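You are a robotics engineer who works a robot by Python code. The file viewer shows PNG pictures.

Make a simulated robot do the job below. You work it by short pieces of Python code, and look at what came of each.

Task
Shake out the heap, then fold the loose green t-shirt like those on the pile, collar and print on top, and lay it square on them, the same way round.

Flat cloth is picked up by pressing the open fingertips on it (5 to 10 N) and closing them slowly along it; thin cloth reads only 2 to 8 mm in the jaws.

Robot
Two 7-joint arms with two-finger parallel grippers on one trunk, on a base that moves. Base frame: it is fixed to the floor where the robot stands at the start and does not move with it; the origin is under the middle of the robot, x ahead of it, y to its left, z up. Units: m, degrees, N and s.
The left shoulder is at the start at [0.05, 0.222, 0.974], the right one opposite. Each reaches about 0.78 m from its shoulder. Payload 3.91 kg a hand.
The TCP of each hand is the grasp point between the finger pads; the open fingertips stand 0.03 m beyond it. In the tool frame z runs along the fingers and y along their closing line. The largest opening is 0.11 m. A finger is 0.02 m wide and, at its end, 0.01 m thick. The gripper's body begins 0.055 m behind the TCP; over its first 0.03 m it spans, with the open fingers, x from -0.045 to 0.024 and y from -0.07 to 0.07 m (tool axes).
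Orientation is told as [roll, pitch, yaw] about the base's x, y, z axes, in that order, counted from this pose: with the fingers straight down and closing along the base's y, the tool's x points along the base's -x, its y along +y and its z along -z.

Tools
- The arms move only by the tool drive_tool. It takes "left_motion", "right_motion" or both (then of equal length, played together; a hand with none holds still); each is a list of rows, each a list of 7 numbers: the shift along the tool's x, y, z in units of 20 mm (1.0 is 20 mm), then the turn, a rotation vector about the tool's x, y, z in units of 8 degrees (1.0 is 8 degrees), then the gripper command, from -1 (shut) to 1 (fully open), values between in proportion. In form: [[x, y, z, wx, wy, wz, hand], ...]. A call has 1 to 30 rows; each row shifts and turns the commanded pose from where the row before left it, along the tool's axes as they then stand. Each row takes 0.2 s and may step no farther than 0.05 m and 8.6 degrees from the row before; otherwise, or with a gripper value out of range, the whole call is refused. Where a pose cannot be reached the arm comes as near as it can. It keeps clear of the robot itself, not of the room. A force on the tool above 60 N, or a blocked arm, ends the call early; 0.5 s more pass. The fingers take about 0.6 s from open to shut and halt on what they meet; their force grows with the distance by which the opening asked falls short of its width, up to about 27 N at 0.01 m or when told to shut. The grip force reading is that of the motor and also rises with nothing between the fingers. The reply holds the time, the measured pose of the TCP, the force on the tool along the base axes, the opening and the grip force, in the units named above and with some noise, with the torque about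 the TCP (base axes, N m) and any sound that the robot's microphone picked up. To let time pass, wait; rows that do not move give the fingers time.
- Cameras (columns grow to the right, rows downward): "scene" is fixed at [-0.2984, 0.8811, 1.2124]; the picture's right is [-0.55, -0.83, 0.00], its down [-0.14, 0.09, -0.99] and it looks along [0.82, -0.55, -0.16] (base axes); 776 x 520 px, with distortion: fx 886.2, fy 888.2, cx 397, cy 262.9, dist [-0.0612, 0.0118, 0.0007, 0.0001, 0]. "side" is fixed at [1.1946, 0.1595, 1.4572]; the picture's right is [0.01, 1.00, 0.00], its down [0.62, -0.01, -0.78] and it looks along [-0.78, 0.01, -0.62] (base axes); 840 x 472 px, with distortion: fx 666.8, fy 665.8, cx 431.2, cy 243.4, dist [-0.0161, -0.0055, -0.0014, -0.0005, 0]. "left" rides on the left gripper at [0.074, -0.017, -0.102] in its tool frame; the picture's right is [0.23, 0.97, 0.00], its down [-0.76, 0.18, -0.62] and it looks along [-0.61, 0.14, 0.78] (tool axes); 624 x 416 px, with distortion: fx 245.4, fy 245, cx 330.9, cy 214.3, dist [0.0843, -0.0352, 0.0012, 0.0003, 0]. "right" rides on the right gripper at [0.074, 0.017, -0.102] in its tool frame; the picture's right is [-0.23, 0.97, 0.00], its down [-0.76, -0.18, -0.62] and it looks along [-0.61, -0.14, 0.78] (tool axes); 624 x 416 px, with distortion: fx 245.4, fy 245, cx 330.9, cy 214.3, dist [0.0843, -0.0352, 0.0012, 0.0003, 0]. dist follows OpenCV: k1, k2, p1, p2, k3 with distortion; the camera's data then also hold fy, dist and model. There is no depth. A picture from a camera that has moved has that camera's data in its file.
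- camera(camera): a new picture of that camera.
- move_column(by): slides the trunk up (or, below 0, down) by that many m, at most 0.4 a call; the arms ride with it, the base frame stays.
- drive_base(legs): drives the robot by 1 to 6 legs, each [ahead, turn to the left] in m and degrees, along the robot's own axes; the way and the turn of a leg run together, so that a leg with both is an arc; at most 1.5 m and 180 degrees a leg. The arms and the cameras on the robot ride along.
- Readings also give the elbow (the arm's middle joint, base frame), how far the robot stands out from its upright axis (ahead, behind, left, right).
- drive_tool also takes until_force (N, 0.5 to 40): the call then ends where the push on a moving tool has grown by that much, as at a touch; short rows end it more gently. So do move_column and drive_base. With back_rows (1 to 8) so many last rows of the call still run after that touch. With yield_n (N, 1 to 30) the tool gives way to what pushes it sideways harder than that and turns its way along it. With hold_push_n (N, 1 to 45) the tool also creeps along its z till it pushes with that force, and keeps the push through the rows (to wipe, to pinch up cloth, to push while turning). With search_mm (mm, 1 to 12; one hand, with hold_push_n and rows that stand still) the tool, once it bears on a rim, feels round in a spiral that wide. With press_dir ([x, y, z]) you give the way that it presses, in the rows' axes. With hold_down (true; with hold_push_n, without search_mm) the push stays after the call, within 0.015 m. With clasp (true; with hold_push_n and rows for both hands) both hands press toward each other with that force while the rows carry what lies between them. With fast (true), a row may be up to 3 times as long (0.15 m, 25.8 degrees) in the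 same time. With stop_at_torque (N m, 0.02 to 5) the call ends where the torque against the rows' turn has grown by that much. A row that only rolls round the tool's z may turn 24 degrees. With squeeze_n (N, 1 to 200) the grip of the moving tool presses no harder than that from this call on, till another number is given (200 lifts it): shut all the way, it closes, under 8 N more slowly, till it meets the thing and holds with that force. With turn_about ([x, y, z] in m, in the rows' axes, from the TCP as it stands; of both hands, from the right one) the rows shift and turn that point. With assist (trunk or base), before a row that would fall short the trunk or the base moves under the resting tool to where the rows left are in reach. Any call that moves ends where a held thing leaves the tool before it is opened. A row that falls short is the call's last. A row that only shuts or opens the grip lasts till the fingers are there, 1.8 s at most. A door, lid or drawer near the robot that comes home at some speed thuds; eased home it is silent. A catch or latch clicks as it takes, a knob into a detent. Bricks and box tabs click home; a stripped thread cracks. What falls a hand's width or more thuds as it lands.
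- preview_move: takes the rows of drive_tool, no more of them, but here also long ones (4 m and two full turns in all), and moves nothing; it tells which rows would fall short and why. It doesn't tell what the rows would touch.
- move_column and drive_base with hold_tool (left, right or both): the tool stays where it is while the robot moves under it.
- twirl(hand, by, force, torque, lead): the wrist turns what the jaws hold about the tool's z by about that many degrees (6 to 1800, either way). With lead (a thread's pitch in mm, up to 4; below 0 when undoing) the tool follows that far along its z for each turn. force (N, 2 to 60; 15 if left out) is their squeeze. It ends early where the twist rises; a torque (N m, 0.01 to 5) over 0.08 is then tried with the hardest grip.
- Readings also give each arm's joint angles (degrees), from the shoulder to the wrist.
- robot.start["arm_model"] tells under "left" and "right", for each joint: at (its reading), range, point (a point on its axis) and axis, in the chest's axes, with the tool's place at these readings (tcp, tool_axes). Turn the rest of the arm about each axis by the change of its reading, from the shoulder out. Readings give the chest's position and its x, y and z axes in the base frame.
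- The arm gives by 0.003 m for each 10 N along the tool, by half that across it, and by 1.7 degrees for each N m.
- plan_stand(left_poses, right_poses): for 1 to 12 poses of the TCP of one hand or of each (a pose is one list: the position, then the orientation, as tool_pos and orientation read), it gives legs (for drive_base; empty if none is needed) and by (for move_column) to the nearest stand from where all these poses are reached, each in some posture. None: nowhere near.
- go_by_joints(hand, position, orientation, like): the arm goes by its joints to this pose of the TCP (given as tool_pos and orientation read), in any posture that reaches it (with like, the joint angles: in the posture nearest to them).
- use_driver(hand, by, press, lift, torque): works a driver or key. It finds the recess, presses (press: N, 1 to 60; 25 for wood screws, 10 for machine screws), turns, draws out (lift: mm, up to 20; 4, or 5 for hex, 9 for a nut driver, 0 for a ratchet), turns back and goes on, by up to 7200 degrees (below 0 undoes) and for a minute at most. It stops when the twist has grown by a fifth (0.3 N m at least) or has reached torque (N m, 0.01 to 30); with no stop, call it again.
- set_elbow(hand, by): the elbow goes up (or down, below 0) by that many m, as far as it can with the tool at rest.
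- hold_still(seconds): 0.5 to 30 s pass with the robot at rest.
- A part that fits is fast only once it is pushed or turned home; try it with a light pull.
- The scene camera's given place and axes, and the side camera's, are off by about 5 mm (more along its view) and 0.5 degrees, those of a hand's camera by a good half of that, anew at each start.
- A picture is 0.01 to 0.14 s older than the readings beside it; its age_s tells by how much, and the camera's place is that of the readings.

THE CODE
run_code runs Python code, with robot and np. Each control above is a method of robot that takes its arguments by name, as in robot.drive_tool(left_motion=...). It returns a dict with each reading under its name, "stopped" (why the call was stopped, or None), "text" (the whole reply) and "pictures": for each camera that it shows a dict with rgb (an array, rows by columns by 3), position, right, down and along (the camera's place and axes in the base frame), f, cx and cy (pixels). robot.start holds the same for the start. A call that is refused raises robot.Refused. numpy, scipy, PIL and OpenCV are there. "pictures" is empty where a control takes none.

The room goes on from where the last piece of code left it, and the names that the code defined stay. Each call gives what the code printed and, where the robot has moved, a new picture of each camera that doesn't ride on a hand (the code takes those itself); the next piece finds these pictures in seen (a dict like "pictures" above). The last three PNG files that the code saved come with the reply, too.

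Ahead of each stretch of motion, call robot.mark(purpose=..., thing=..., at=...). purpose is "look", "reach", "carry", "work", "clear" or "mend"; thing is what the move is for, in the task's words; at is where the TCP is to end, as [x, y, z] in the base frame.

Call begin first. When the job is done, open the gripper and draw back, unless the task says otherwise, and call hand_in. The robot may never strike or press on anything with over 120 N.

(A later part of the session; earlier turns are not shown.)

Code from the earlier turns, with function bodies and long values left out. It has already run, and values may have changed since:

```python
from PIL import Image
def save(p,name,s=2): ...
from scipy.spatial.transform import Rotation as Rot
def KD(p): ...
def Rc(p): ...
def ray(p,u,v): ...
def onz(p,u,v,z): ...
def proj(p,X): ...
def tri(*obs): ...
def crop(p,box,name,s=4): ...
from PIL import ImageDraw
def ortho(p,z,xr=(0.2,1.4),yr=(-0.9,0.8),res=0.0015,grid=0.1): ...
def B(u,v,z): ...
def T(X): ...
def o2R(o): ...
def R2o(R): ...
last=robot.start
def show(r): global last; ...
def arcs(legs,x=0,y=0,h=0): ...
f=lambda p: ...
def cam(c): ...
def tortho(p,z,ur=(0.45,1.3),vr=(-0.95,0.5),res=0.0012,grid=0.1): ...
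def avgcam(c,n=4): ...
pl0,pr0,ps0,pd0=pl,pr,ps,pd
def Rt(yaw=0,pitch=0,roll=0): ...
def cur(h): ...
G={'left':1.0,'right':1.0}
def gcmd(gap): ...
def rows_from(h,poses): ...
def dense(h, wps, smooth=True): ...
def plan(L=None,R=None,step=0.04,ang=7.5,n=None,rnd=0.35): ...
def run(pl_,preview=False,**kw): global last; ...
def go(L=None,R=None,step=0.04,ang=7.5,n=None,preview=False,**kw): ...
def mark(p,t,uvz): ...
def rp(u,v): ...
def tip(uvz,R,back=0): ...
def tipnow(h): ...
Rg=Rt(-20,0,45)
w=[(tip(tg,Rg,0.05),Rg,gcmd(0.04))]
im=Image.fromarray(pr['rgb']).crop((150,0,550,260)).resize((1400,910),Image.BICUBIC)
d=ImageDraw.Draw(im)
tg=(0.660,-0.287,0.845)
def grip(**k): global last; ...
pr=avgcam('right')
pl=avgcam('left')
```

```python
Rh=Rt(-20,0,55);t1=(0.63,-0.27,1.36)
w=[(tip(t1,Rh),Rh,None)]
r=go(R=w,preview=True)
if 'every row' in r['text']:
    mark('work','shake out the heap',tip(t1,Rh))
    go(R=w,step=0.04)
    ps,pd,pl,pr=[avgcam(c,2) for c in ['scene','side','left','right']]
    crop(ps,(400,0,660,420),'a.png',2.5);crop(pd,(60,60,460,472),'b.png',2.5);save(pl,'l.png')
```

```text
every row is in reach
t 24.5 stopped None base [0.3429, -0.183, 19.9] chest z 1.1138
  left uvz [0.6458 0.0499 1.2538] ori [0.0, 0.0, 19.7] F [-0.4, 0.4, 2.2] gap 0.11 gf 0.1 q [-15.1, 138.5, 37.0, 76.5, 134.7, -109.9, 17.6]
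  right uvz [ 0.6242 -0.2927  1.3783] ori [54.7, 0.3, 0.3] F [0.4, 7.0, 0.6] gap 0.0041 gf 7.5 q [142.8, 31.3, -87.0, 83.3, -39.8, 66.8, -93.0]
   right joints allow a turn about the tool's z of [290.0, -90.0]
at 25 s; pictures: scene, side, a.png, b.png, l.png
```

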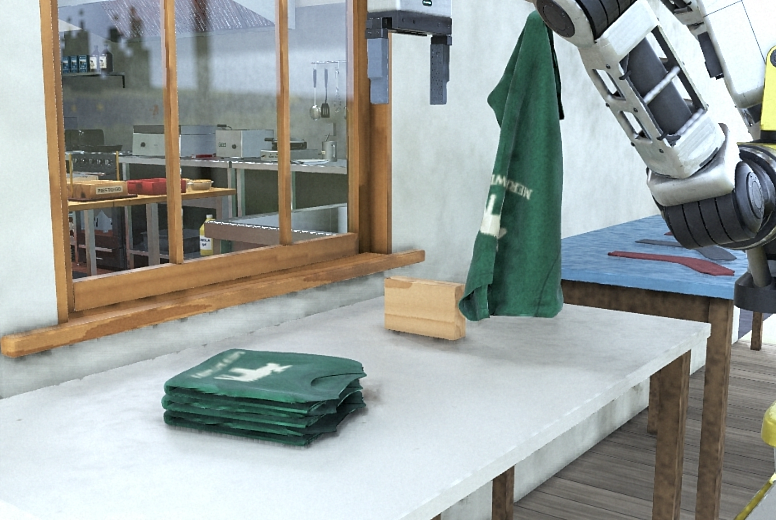

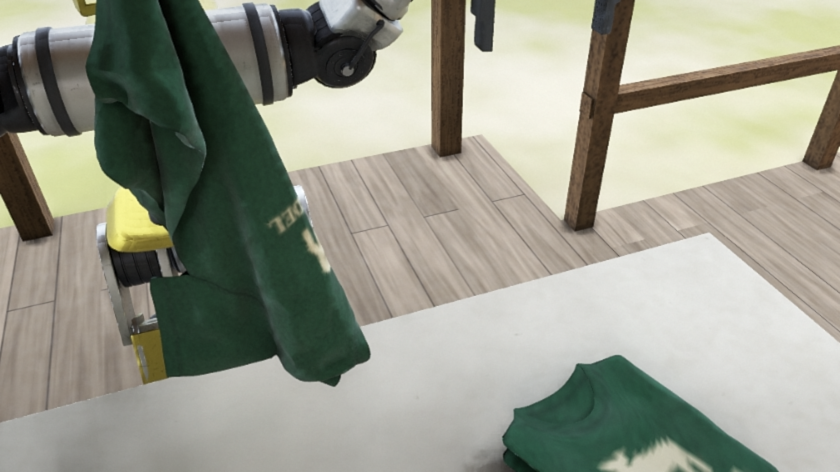

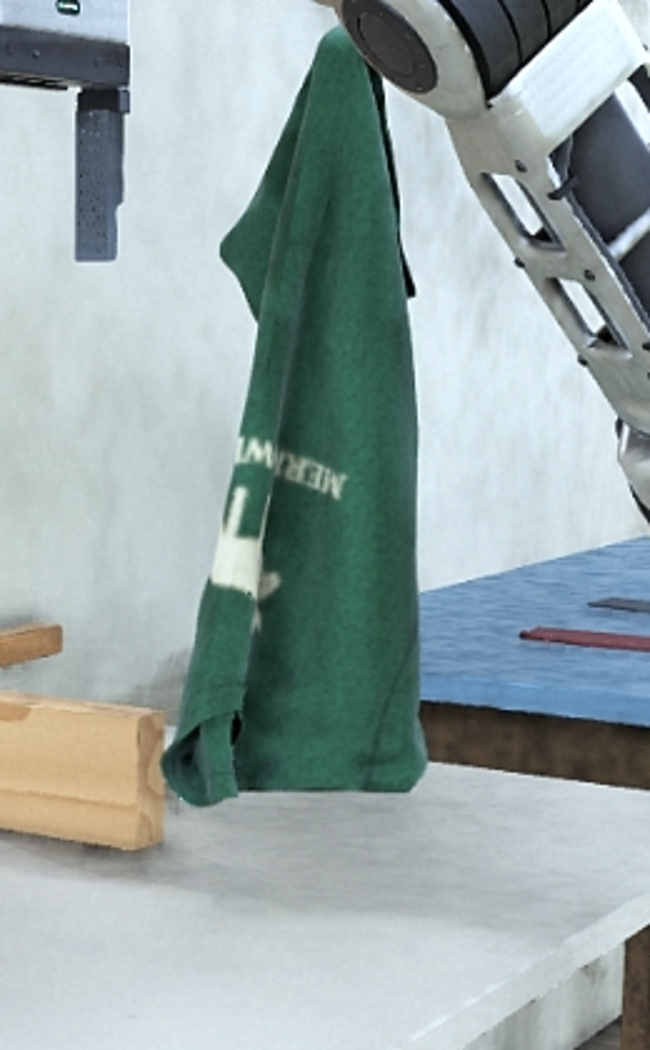

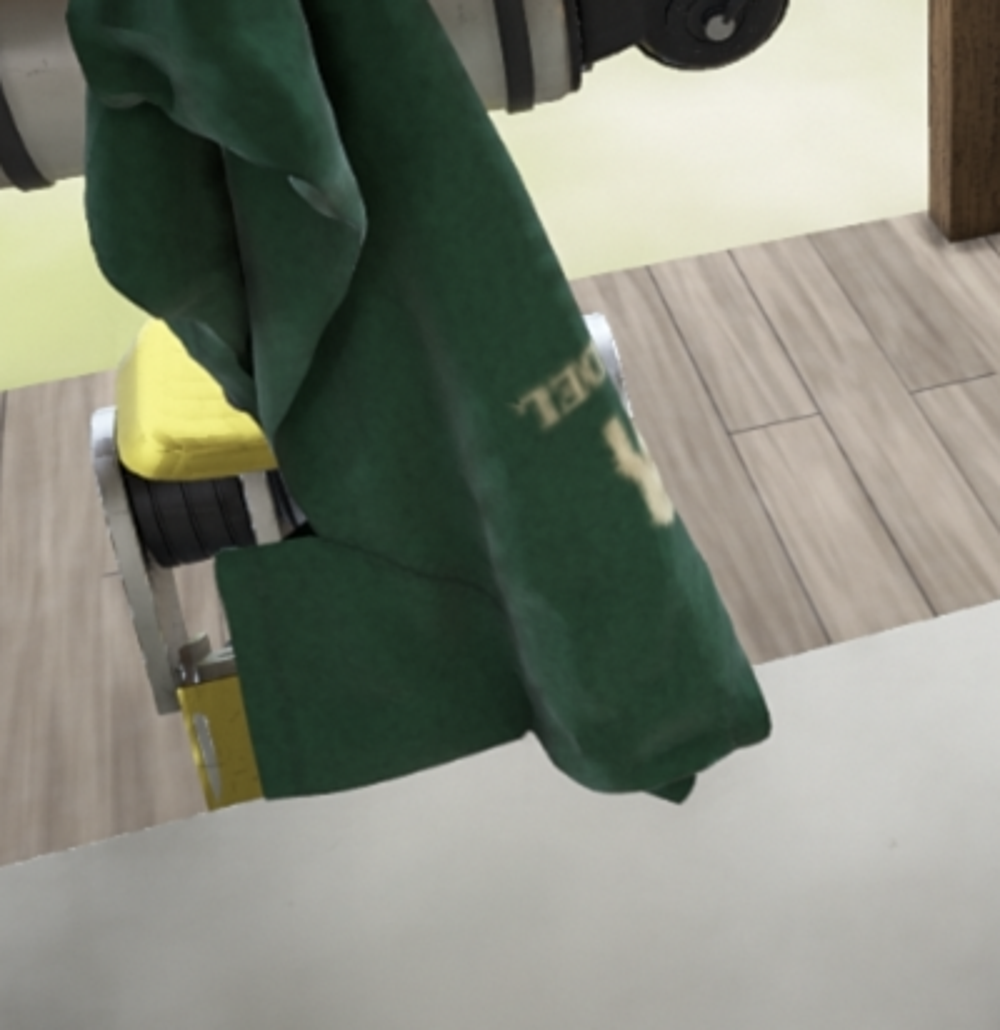

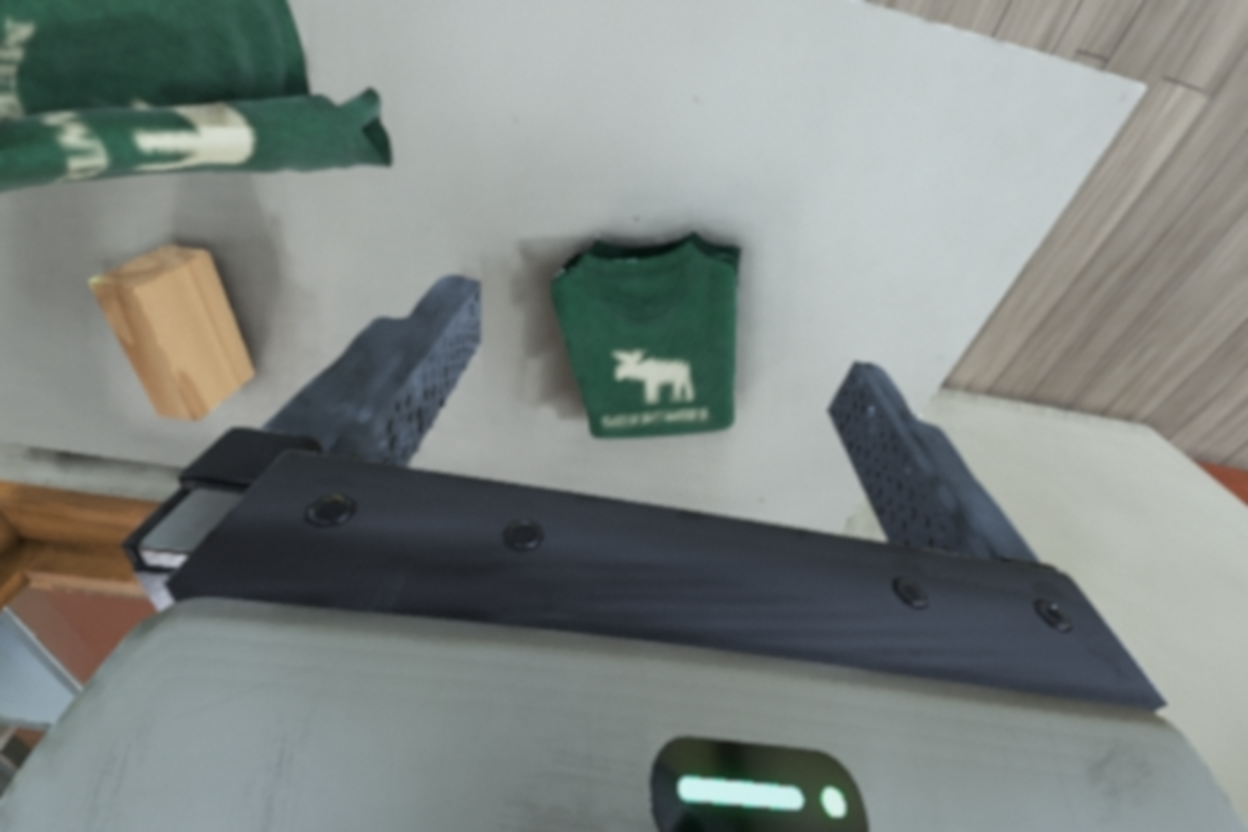

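```python
def sc(u,v): return (ps,400+u/2.5-.3,v/2.5-.3)
def sd(u,v): return (pd,60+u/2.5-.3,60+v/2.5-.3)
for nm,o in [('neck far',[sd(682,803),sc(185,803),(pl,195,82)]),('neck near',[sc(237,795),(pl,186,44)]),('L',[sd(515,410),(pl,35,89)])]:
    X,e=tri(*o);print(nm,T(X),e)
for z in (0.9,0.92,0.94):
    print(z,'near seam',T(onz(*sc(360,790),z)),'near end',T(onz(*sc(415,788),z)),'far seam',T(onz(*sd(530,730),z)),'far cuff',T(onz(*sd(265,797),z)))
save(pr,'r.png');crop(ps,(440,200,590,340),'a.png',7);crop(pl,(0,0,220,120),'b.png',6)
```

```text
neck far [ 0.7037 -0.1809  0.9013] [0.012, 0.01, 0.0185]
neck near [ 0.6508 -0.1591  0.9247] [0.0027, 0.0027]
L [ 0.6854 -0.2247  1.1019] [0.0055, 0.0055]
0.9 near seam [ 0.6465 -0.3131  0.9   ] near end [ 0.6207 -0.339   0.9   ] far seam [ 0.6388 -0.246   0.9   ] far cuff [ 0.6371 -0.3596  0.9   ]
0.92 near seam [ 0.6066 -0.2335  0.92  ] near end [ 0.5824 -0.2577  0.92  ] far seam [ 0.6581 -0.2465  0.92  ] far cuff [ 0.6564 -0.3561  0.92  ]
0.94 near seam [ 0.5666 -0.1539  0.94  ] near end [ 0.5441 -0.1765  0.94  ] far seam [ 0.6774 -0.247   0.94  ] far cuff [ 0.6758 -0.3525  0.94  ]
at 25 s; pictures: r.png, a.png, b.png
```

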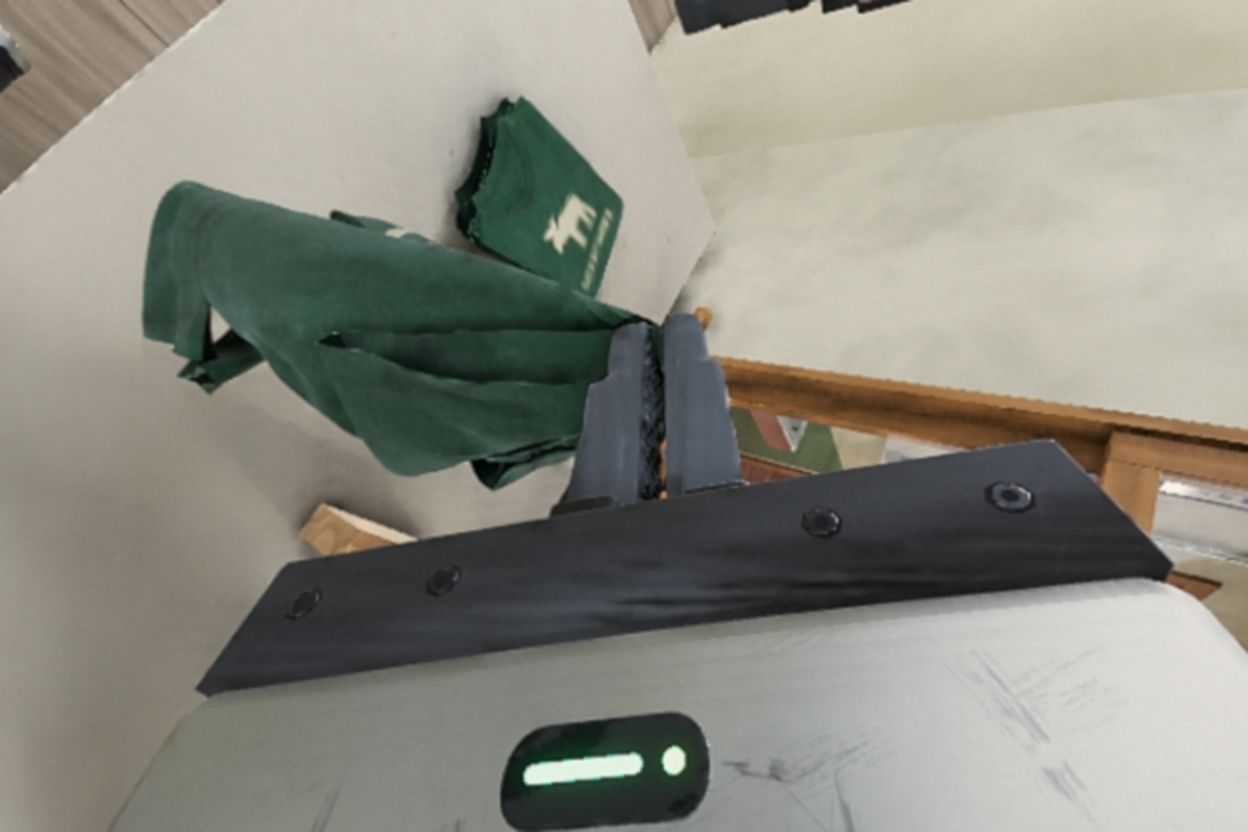

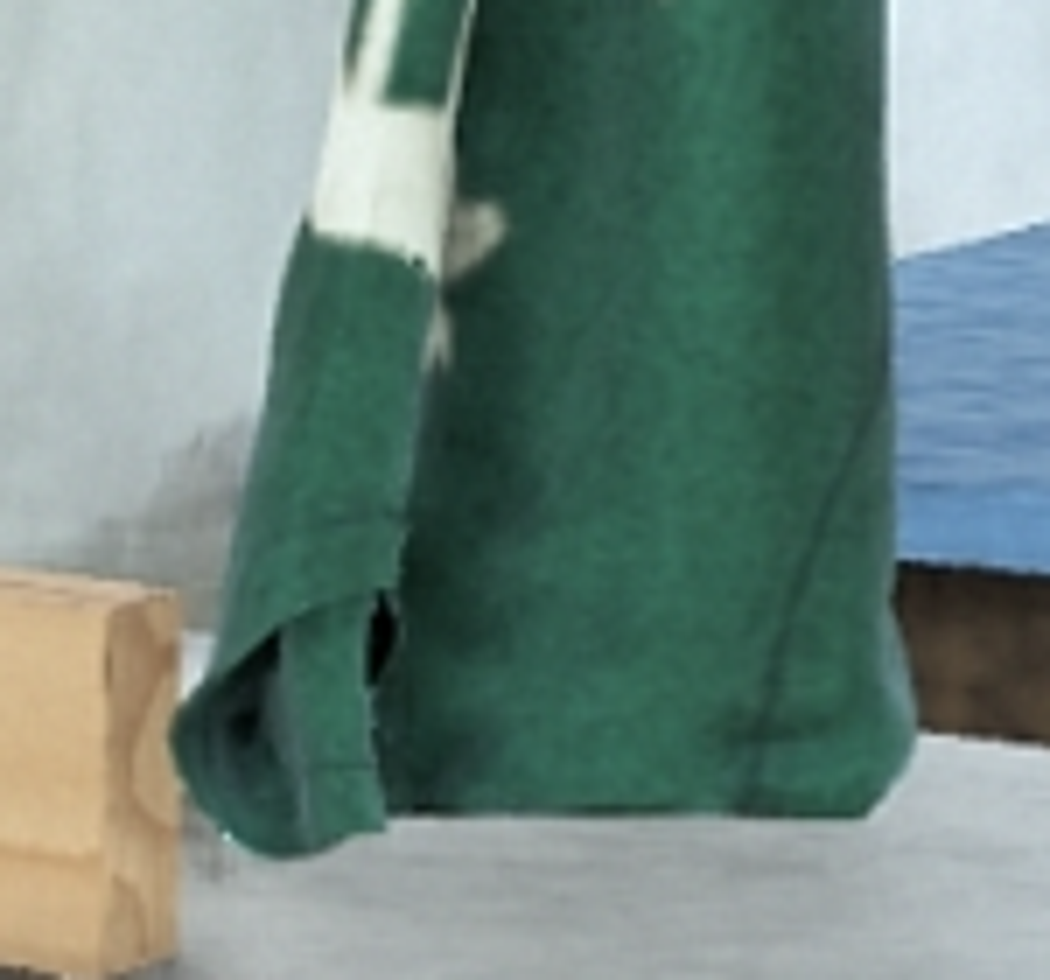

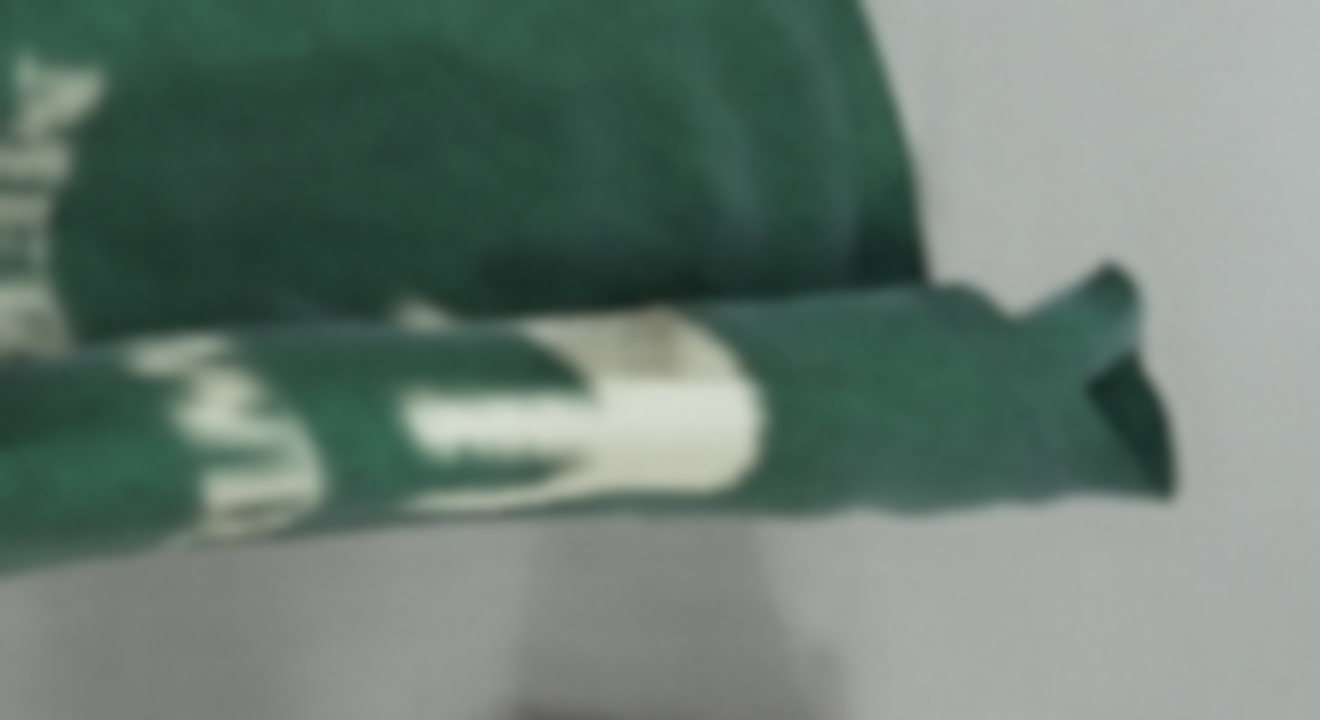

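```python
R1=Rt(-20,0,50);R2=Rt(-10,0,35)
wr=[(tip((0.665,-0.20,1.225),Rh),Rh,None),(tip((0.67,-0.40,1.10),R1),R1,None),(tip((0.68,-0.58,0.95),R2),R2,None),(tip((0.68,-0.70,0.84),R2),R2,None)]
wl=[(None,None,None),((0.64,0.03,1.24),Rt(0),None),((0.63,-0.07,1.18),Rt(0),None),((0.62,-0.15,1.12),Rt(0),None)]
r=go(L=wl,R=wr,preview=True)
if 'every row' in r['text']:
    mark('work','spread the loose green t-shirt by its hem',wr[-1][0])
    go(L=wl,R=wr,step=0.04)
    ps,pd,pl,pr=[avgcam(c,2) for c in ['scene','side','left','right']]
    save(pl,'l.png');tortho(pl,0.79,(0.48,1.0),(-0.8,0.05),0.0007,0.05).save('a.png')
```

```text
every row is in reach
t 33.5 stopped None base [0.3429, -0.183, 19.9] chest z 1.1137
  left uvz [ 0.6199 -0.1497  1.1194] ori [0.0, 0.0, 20.2] F [1.0, 2.5, 1.9] gap 0.11 gf 0.1 q [-36.5, 142.8, 63.8, 108.6, 131.5, -87.7, 61.2]
  right uvz [ 0.6772 -0.7155  0.8627] ori [35.1, -0.1, 9.8] F [-0.5, 4.9, 0.1] gap 0.004 gf 7.9 q [21.7, 64.5, -12.6, 79.3, -80.5, 91.4, -172.3]
   left joints allow a turn about the tool's z of [240.0, -110.0]
   right joints allow a turn about the tool's z of [350.0, 0.0]
at 34 s; pictures: scene, side, l.png, a.png
```

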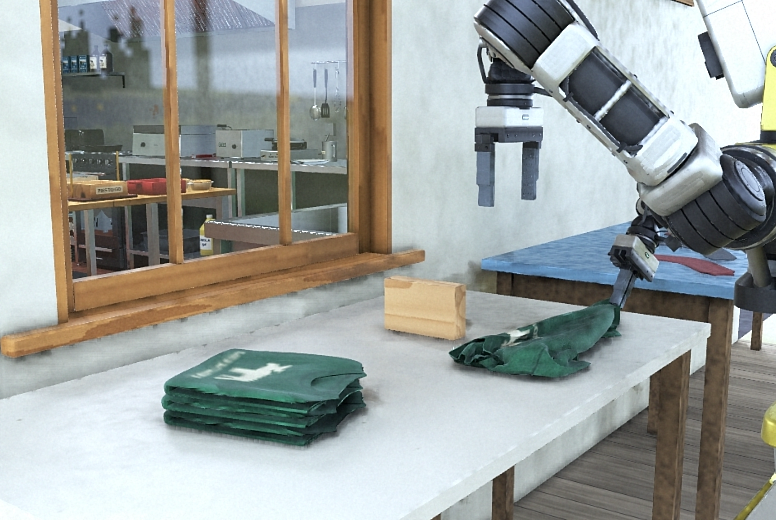

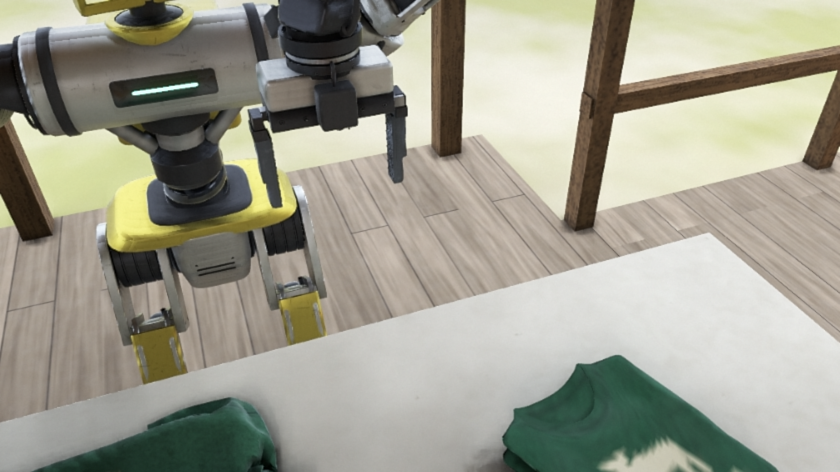

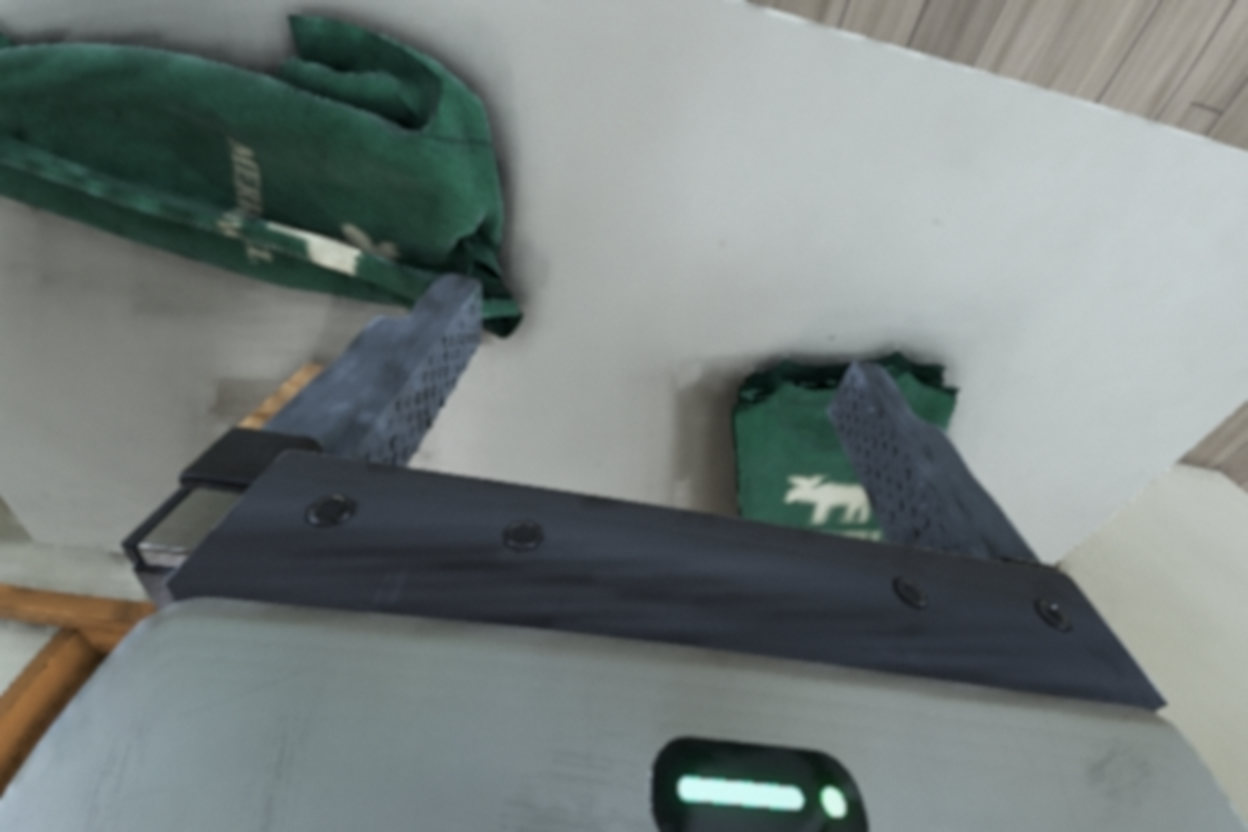

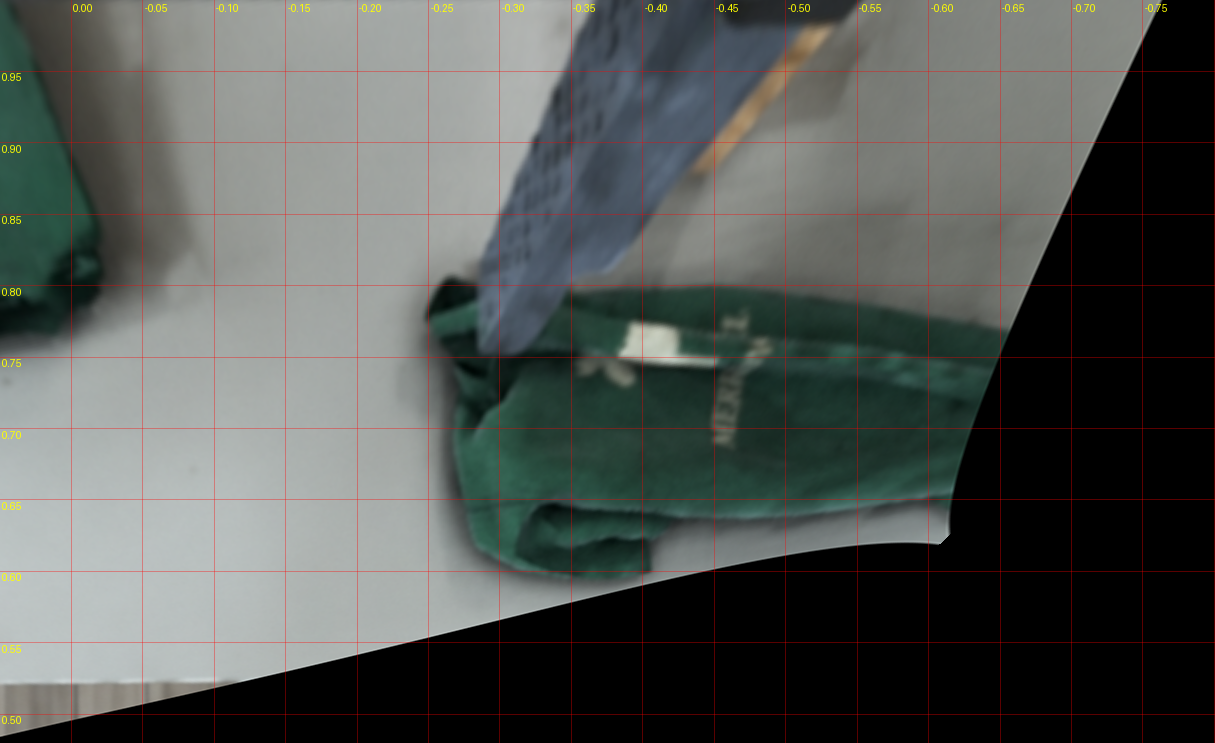

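```python
crop(ps,(440,295,630,390),'a.png',7);crop(pd,(120,380,300,472),'b.png',7);crop(pl,(120,0,280,180),'c.png',6)
```

```text
at 34 s; pictures: a.png, b.png, c.png
```

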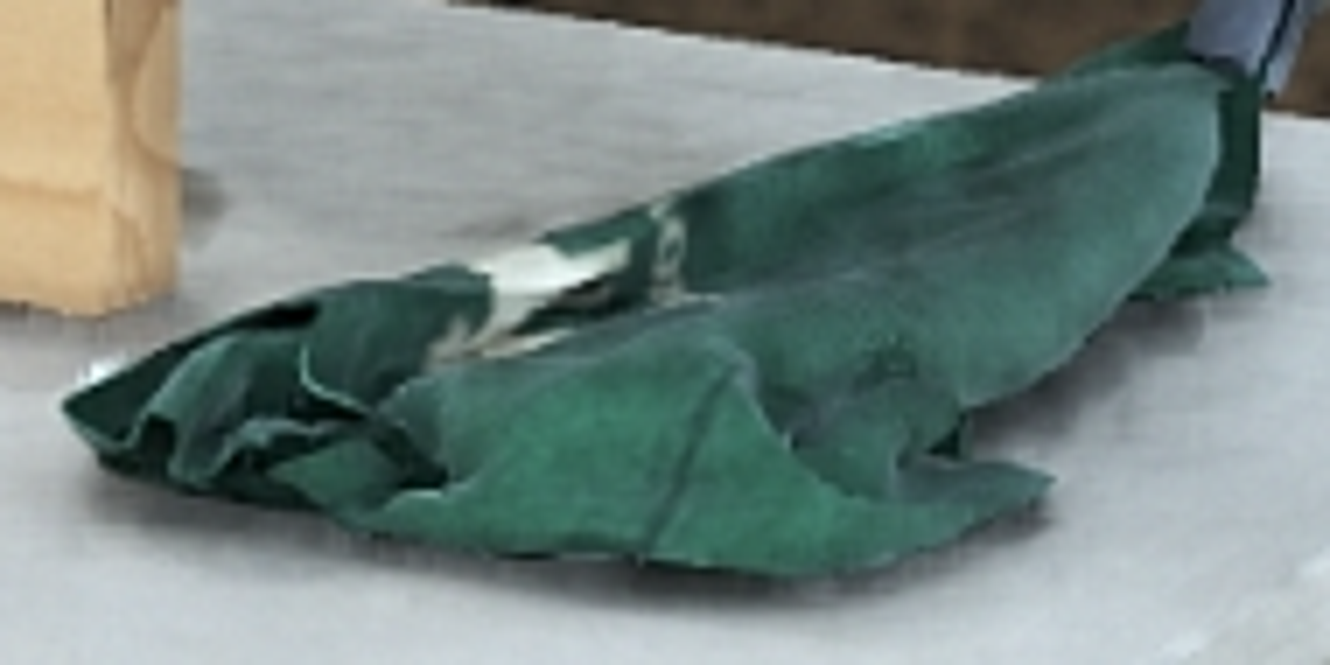

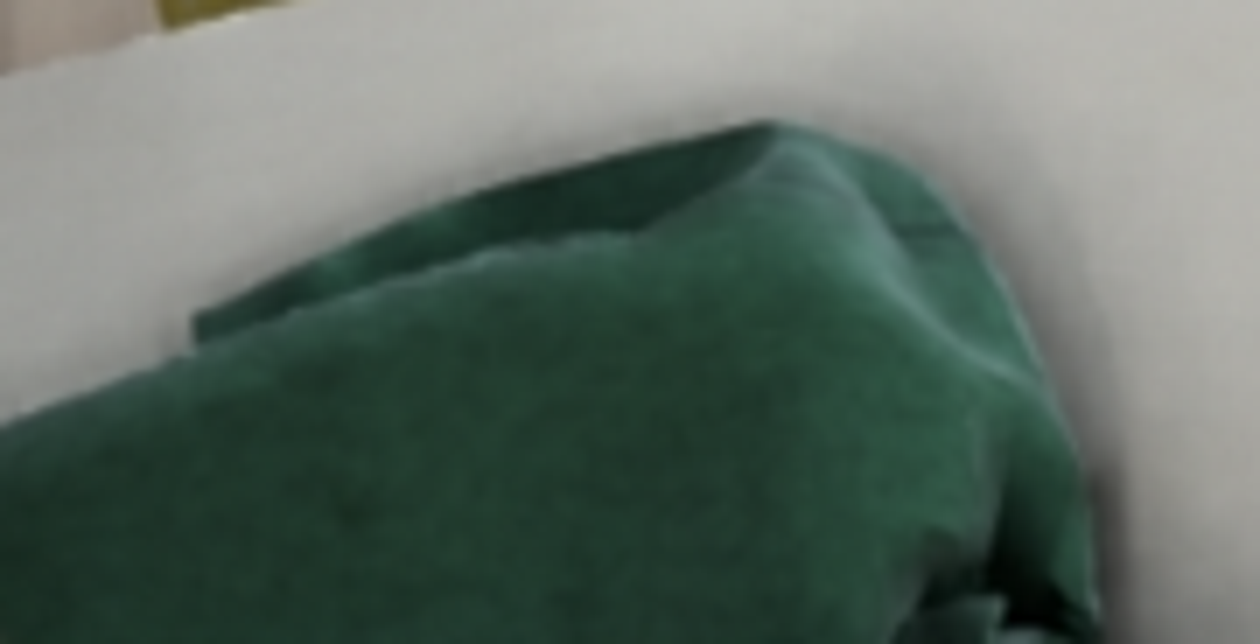

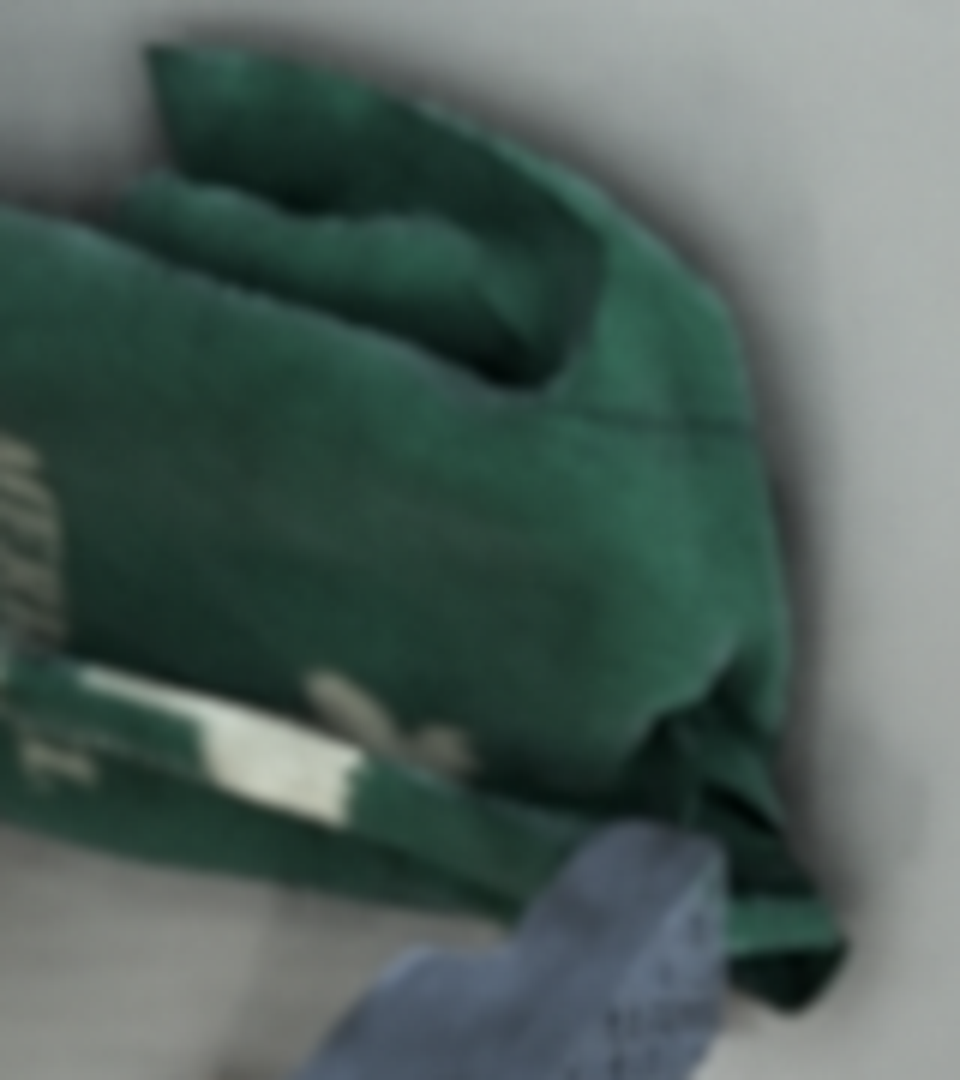

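```python
def cp(p,x0,y0,s): return lambda u,v:(p,x0+(u+.5)/s-.5,y0+(v+.5)/s-.5)
a,b,c=cp(ps,440,295,7),cp(pd,120,380,7),cp(pl,120,0,6)
for nm,o in [('seam',[a(645,555),b(965,230),c(757,435)]),('seam sl',[a(645,555),c(757,435)]),('seam dl',[b(965,230),c(757,435)]),('cuff',[a(1055,482),b(192,315),c(145,42)]),('ridge',[a(735,365),c(550,405)])]:
    X,e=tri(*o);print(nm,T(X),e)
print(T(onz(*a(645,555),0.79)),T(onz(*c(757,435),0.79)),T(onz(*b(965,230),0.79)))
Rg=Rt(0,0,-45)
go(L=[(tip((0.645,-0.26,0.83),Rg),Rg,gcmd(0.04)),(tip((0.645,-0.29,0.80),Rg),Rg,None)],preview=True);
```

```text
seam [ 0.6422 -0.2737  0.812 ] [0.0034, 0.0037, 0.0049]
seam sl [ 0.6394 -0.2683  0.8163] [0.0022, 0.0022]
seam dl [ 0.6394 -0.2747  0.8051] [0.0026, 0.0026]
cuff [ 0.6024 -0.4014  0.8035] [0.0052, 0.005, 0.0057]
ridge [ 0.6356 -0.3012  0.8535] [0.0016, 0.0016]
[ 0.6827 -0.3475  0.79  ] [ 0.6433 -0.2758  0.79  ] [ 0.626  -0.2776  0.79  ]
left hand would fall short: row 8, 9 (row 8: joint 1, 2, 5 at its end (1 is at the shoulder); short by 0.018 m and 2.0 degrees; another posture of the arm reaches the last pose; with assist the robot looks for a place from which the rows are in reach)
at 34 s; pictures: scene, side
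```

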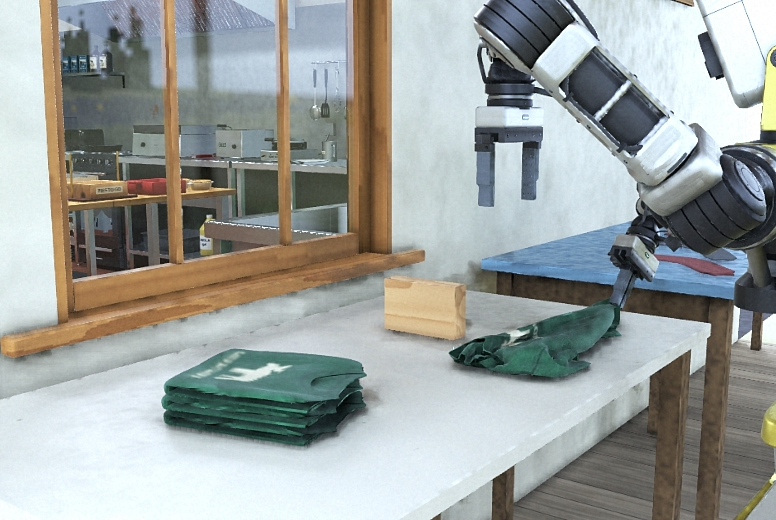

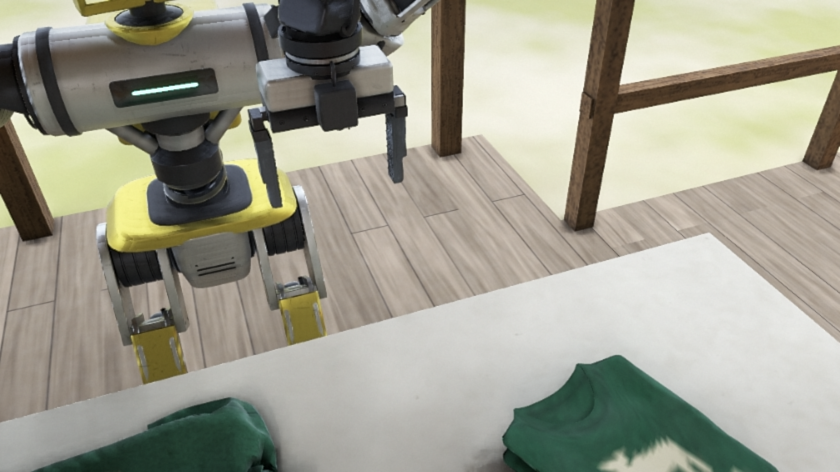

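```python
from scipy.optimize import least_squares
AM=robot.start['arm_model']
def fk(h,q,all_=False):
    m=AM[h];Rm=np.eye(3);t=np.zeros(3);pts=[]
    for i in range(7):
        a=np.array(m['axis'][i]);p=np.array(m['point'][i]);pts.append(Rm@p+t)
        Ri=Rot.from_rotvec(a/np.linalg.norm(a)*np.radians(q[i]-m['at'][i])).as_matrix()
        t=Rm@(p-Ri@p)+t;Rm=Rm@Ri
    P=Rm@np.array(m['tcp'])+t;Q=Rm@np.array(m['tool_axes']).T
    return (P,Q,np.array(pts)) if all_ else (P,Q)
def chest(r=None):
    r=r or last;return np.array(r['chest position']),np.array(r['chest axes']).T
def stand(u,v,hd,z): return B(u,v,z),Rot.from_euler('z',20.1+hd,degrees=True).as_matrix()
def ik(h,uvz,R,q0,ch=None,w=0.002):
    c,C=ch or chest();P=C.T@(B(*uvz)-c);Q=C.T@R;rg=np.array(AM[h]['range']);q0=np.clip(q0,rg[:,0]+.1,rg[:,1]-.1)
    def f(q):
        p,Rq=fk(h,q);return np.r_[(p-P)*100,Rot.from_matrix(Q.T@Rq).as_rotvec()*30,(q-q0)*w*0.3]
    s=least_squares(f,q0,bounds=(rg[:,0],rg[:,1]),max_nfev=60);p,Rq,pts=fk(h,s.x,True)
    return s.x,np.linalg.norm(p-P),np.degrees(Rot.from_matrix(Q.T@Rq).magnitude()),T(C@pts[3]+c)
for h in ['left','right']:
    p,Q=fk(h,last[h+'_joint angles']);c_,C_=chest();print(C_@p+c_-np.array(last[h+'_tool_pos']))
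np.set_printoptions(precision=3,suppress=True,linewidth=160)
for nm,X,R in [('grasp',tip((0.645,-0.29,0.81),Rg),Rg),('high',tip((0.63,-0.2,1.3),Rg),Rg),('vert',(0.7,-0.2,0.82),Rt(0)),('vert90',(0.7,-0.2,0.82),Rt(-90))]:
    for q0 in ([40,50,-30,100,-80,60,-120],[40,50,-30,100,100,-60,60],[100,50,-100,100,-60,60,120],[100,50,-100,100,120,-60,60]):
        q,e,a_,el=ik('left',X,R,np.array(q0,float));print(nm,q.round(0),round(e,3),round(a_,1),el)
```

```text
[0.0002 0.0001 0.0001]
[0.0004 0.     0.0005]
grasp [  37.   36.  -53.  109. -103.   64. -128.] 0.0 0.0 [0.472 0.092 0.921]
grasp [ 37.  36. -53. 109.  77. -64.  52.] 0.0 0.0 [0.472 0.092 0.921]
grasp [ 106.   28. -141.  109.   -2.   10.  172.] 0.0 0.0 [0.576 0.056 1.171]
grasp [  80.   42. -107.  109.  101.  -30.   53.] 0.0 0.0 [0.541 0.115 1.066]
high [ 105.   30.  -35.   82.  -60.  109. -101.] 0.0 0.0 [0.563 0.068 1.198]
high [ 105.   30.  -35.   82.  120. -109.   79.] 0.0 0.0 [0.563 0.068 1.198]
high [ 159.   32. -147.   85.   17.   75.  172.] 0.066 27.2 [0.421 0.077 1.349]
high [129.  43. -78.  82. 144. -91.  63.] 0.0 0.0 [0.489 0.118 1.263]
vert [  60.   27.  -70.   96. -116.   98. -117.] 0.0 0.0 [0.552 0.046 0.981]
vert [ 60.  27. -70.  96.  64. -98.  63.] 0.0 0.0 [0.552 0.046 0.981]
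vert [ 102.   20. -147.   74.  -20.   43.  172.] 0.074 29.7 [0.594 0.018 1.154]
vert [  95.   25. -116.   96.   92.  -66.   69.] 0.0 0.0 [0.589 0.039 1.128]
vert90 [ 116.    8. -147.  110.  -91.   33. -172.] 0.037 10.4 [ 0.586 -0.042  1.228]
vert90 [ 65.  28. -77.  96.  69. -93. -25.] 0.0 0.0 [0.561 0.053 1.004]
vert90 [  96.   25. -118.   96.  -87.   64.  159.] 0.0 0.0 [0.59  0.036 1.134]
vert90 [  94.   25. -115.   96.   92.  -66.  -21.] 0.0 0.0 [0.589 0.04  1.125]
at 34 s; pictures: none, as the robot has not moved
```

```python
Rg=Rt(0,0,-55);tg=(0.638,-0.293,0.822)
pre=tip((0.638,-0.215,0.90),Rg)
q,e,a_,el=ik('left',pre,Rg,np.array([75,42,-95,109,98,-40,53.]));print(q,e,el)
q0=np.array(last['left_joint angles']);c_,C_=chest()
for s in np.linspace(0,1,11):
    p,Q=fk('left',q0+(q-q0)*s);print(T(C_@(p+0.03*Q[:,2])+c_),end=' ')
mark('reach','shoulder of the loose green t-shirt',tip(tg,Rg))
r=show(robot.go_by_joints(hand='left',position=B(*pre).tolist(),orientation=R2o(Rg).tolist(),like=q.tolist()))
go(L=[(tip(tg,Rg,0.045),Rg,gcmd(0.055))],n=3)
def over(p,pts,box,s,name):
    im=Image.fromarray(p['rgb']).crop(box);im=im.resize((int(im.width*s),int(im.height*s)),Image.BICUBIC);d=ImageDraw.Draw(im)
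    for i,X in enumerate(pts):
        u,v=proj(p,B(*X))[0];u=(u-box[0]+.5)*s;v=(v-box[1]+.5)*s;d.ellipse([u-5,v-5,u+5,v+5],outline='red');d.text((u+7,v),str(i),fill='red')
    im.save(name)
pl2=avgcam('left');over(pl2,[tg,(0.640,-0.272,0.812)],(130,0,530,260),3.5,'l.png')
ps=avgcam('scene');over(ps,[tg,(0.640,-0.272,0.812)],(430,280,630,400),6,'a.png')
```

```text
[ 69.879  63.281 -83.927 117.096 120.362 -43.272  32.838] 4.405105066181016e-07 [0.457 0.187 1.063]
[ 0.62  -0.15   1.089] [ 0.642 -0.086  1.093] [ 0.65  -0.028  1.088] [0.652 0.016 1.071] [0.652 0.038 1.043] [0.655 0.036 1.009] [0.661 0.01  0.976] [ 0.667 -0.036  0.949] [ 0.667 -0.096  0.929] [ 0.658 -0.159  0.914] [ 0.638 -0.215  0.9  ] t 38.1 stopped None base [0.3429, -0.183, 19.9] chest z 1.1129
  left uvz [ 0.638 -0.19   0.917] ori [-55.0, 0.0, 20.2] F [-1.0, 1.2, 0.6] gap 0.11 gf 0.0 q [66.0, 63.2, -79.2, 117.3, 118.4, -44.8, 34.2]
  right uvz [ 0.677 -0.715  0.863] ori [35.1, -0.2, 9.8] F [0.9, 4.1, -0.1] gap 0.004 gf 7.6 q [21.8, 64.6, -12.7, 79.4, -80.3, 91.4, -172.2]
t 39.2 stopped None base [0.3429, -0.183, 19.9] chest z 1.1125
  left uvz [ 0.638 -0.232  0.865] ori [-55.1, 0.0, 20.1] F [-1.3, 1.7, 2.2] gap 0.0549 gf 0.0 q [63.5, 54.6, -85.7, 113.5, 111.2, -36.9, 36.1]
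  right uvz [ 0.677 -0.715  0.863] ori [35.1, -0.2, 9.8] F [2.3, 4.3, -0.3] gap 0.004 gf 7.8 q [21.8, 64.6, -12.7, 79.4, -80.3, 91.5, -172.1]
   left joints allow a turn about the tool's z of [210.0, -170.0]
at 39 s; pictures: scene, side, l.png, a.png
```

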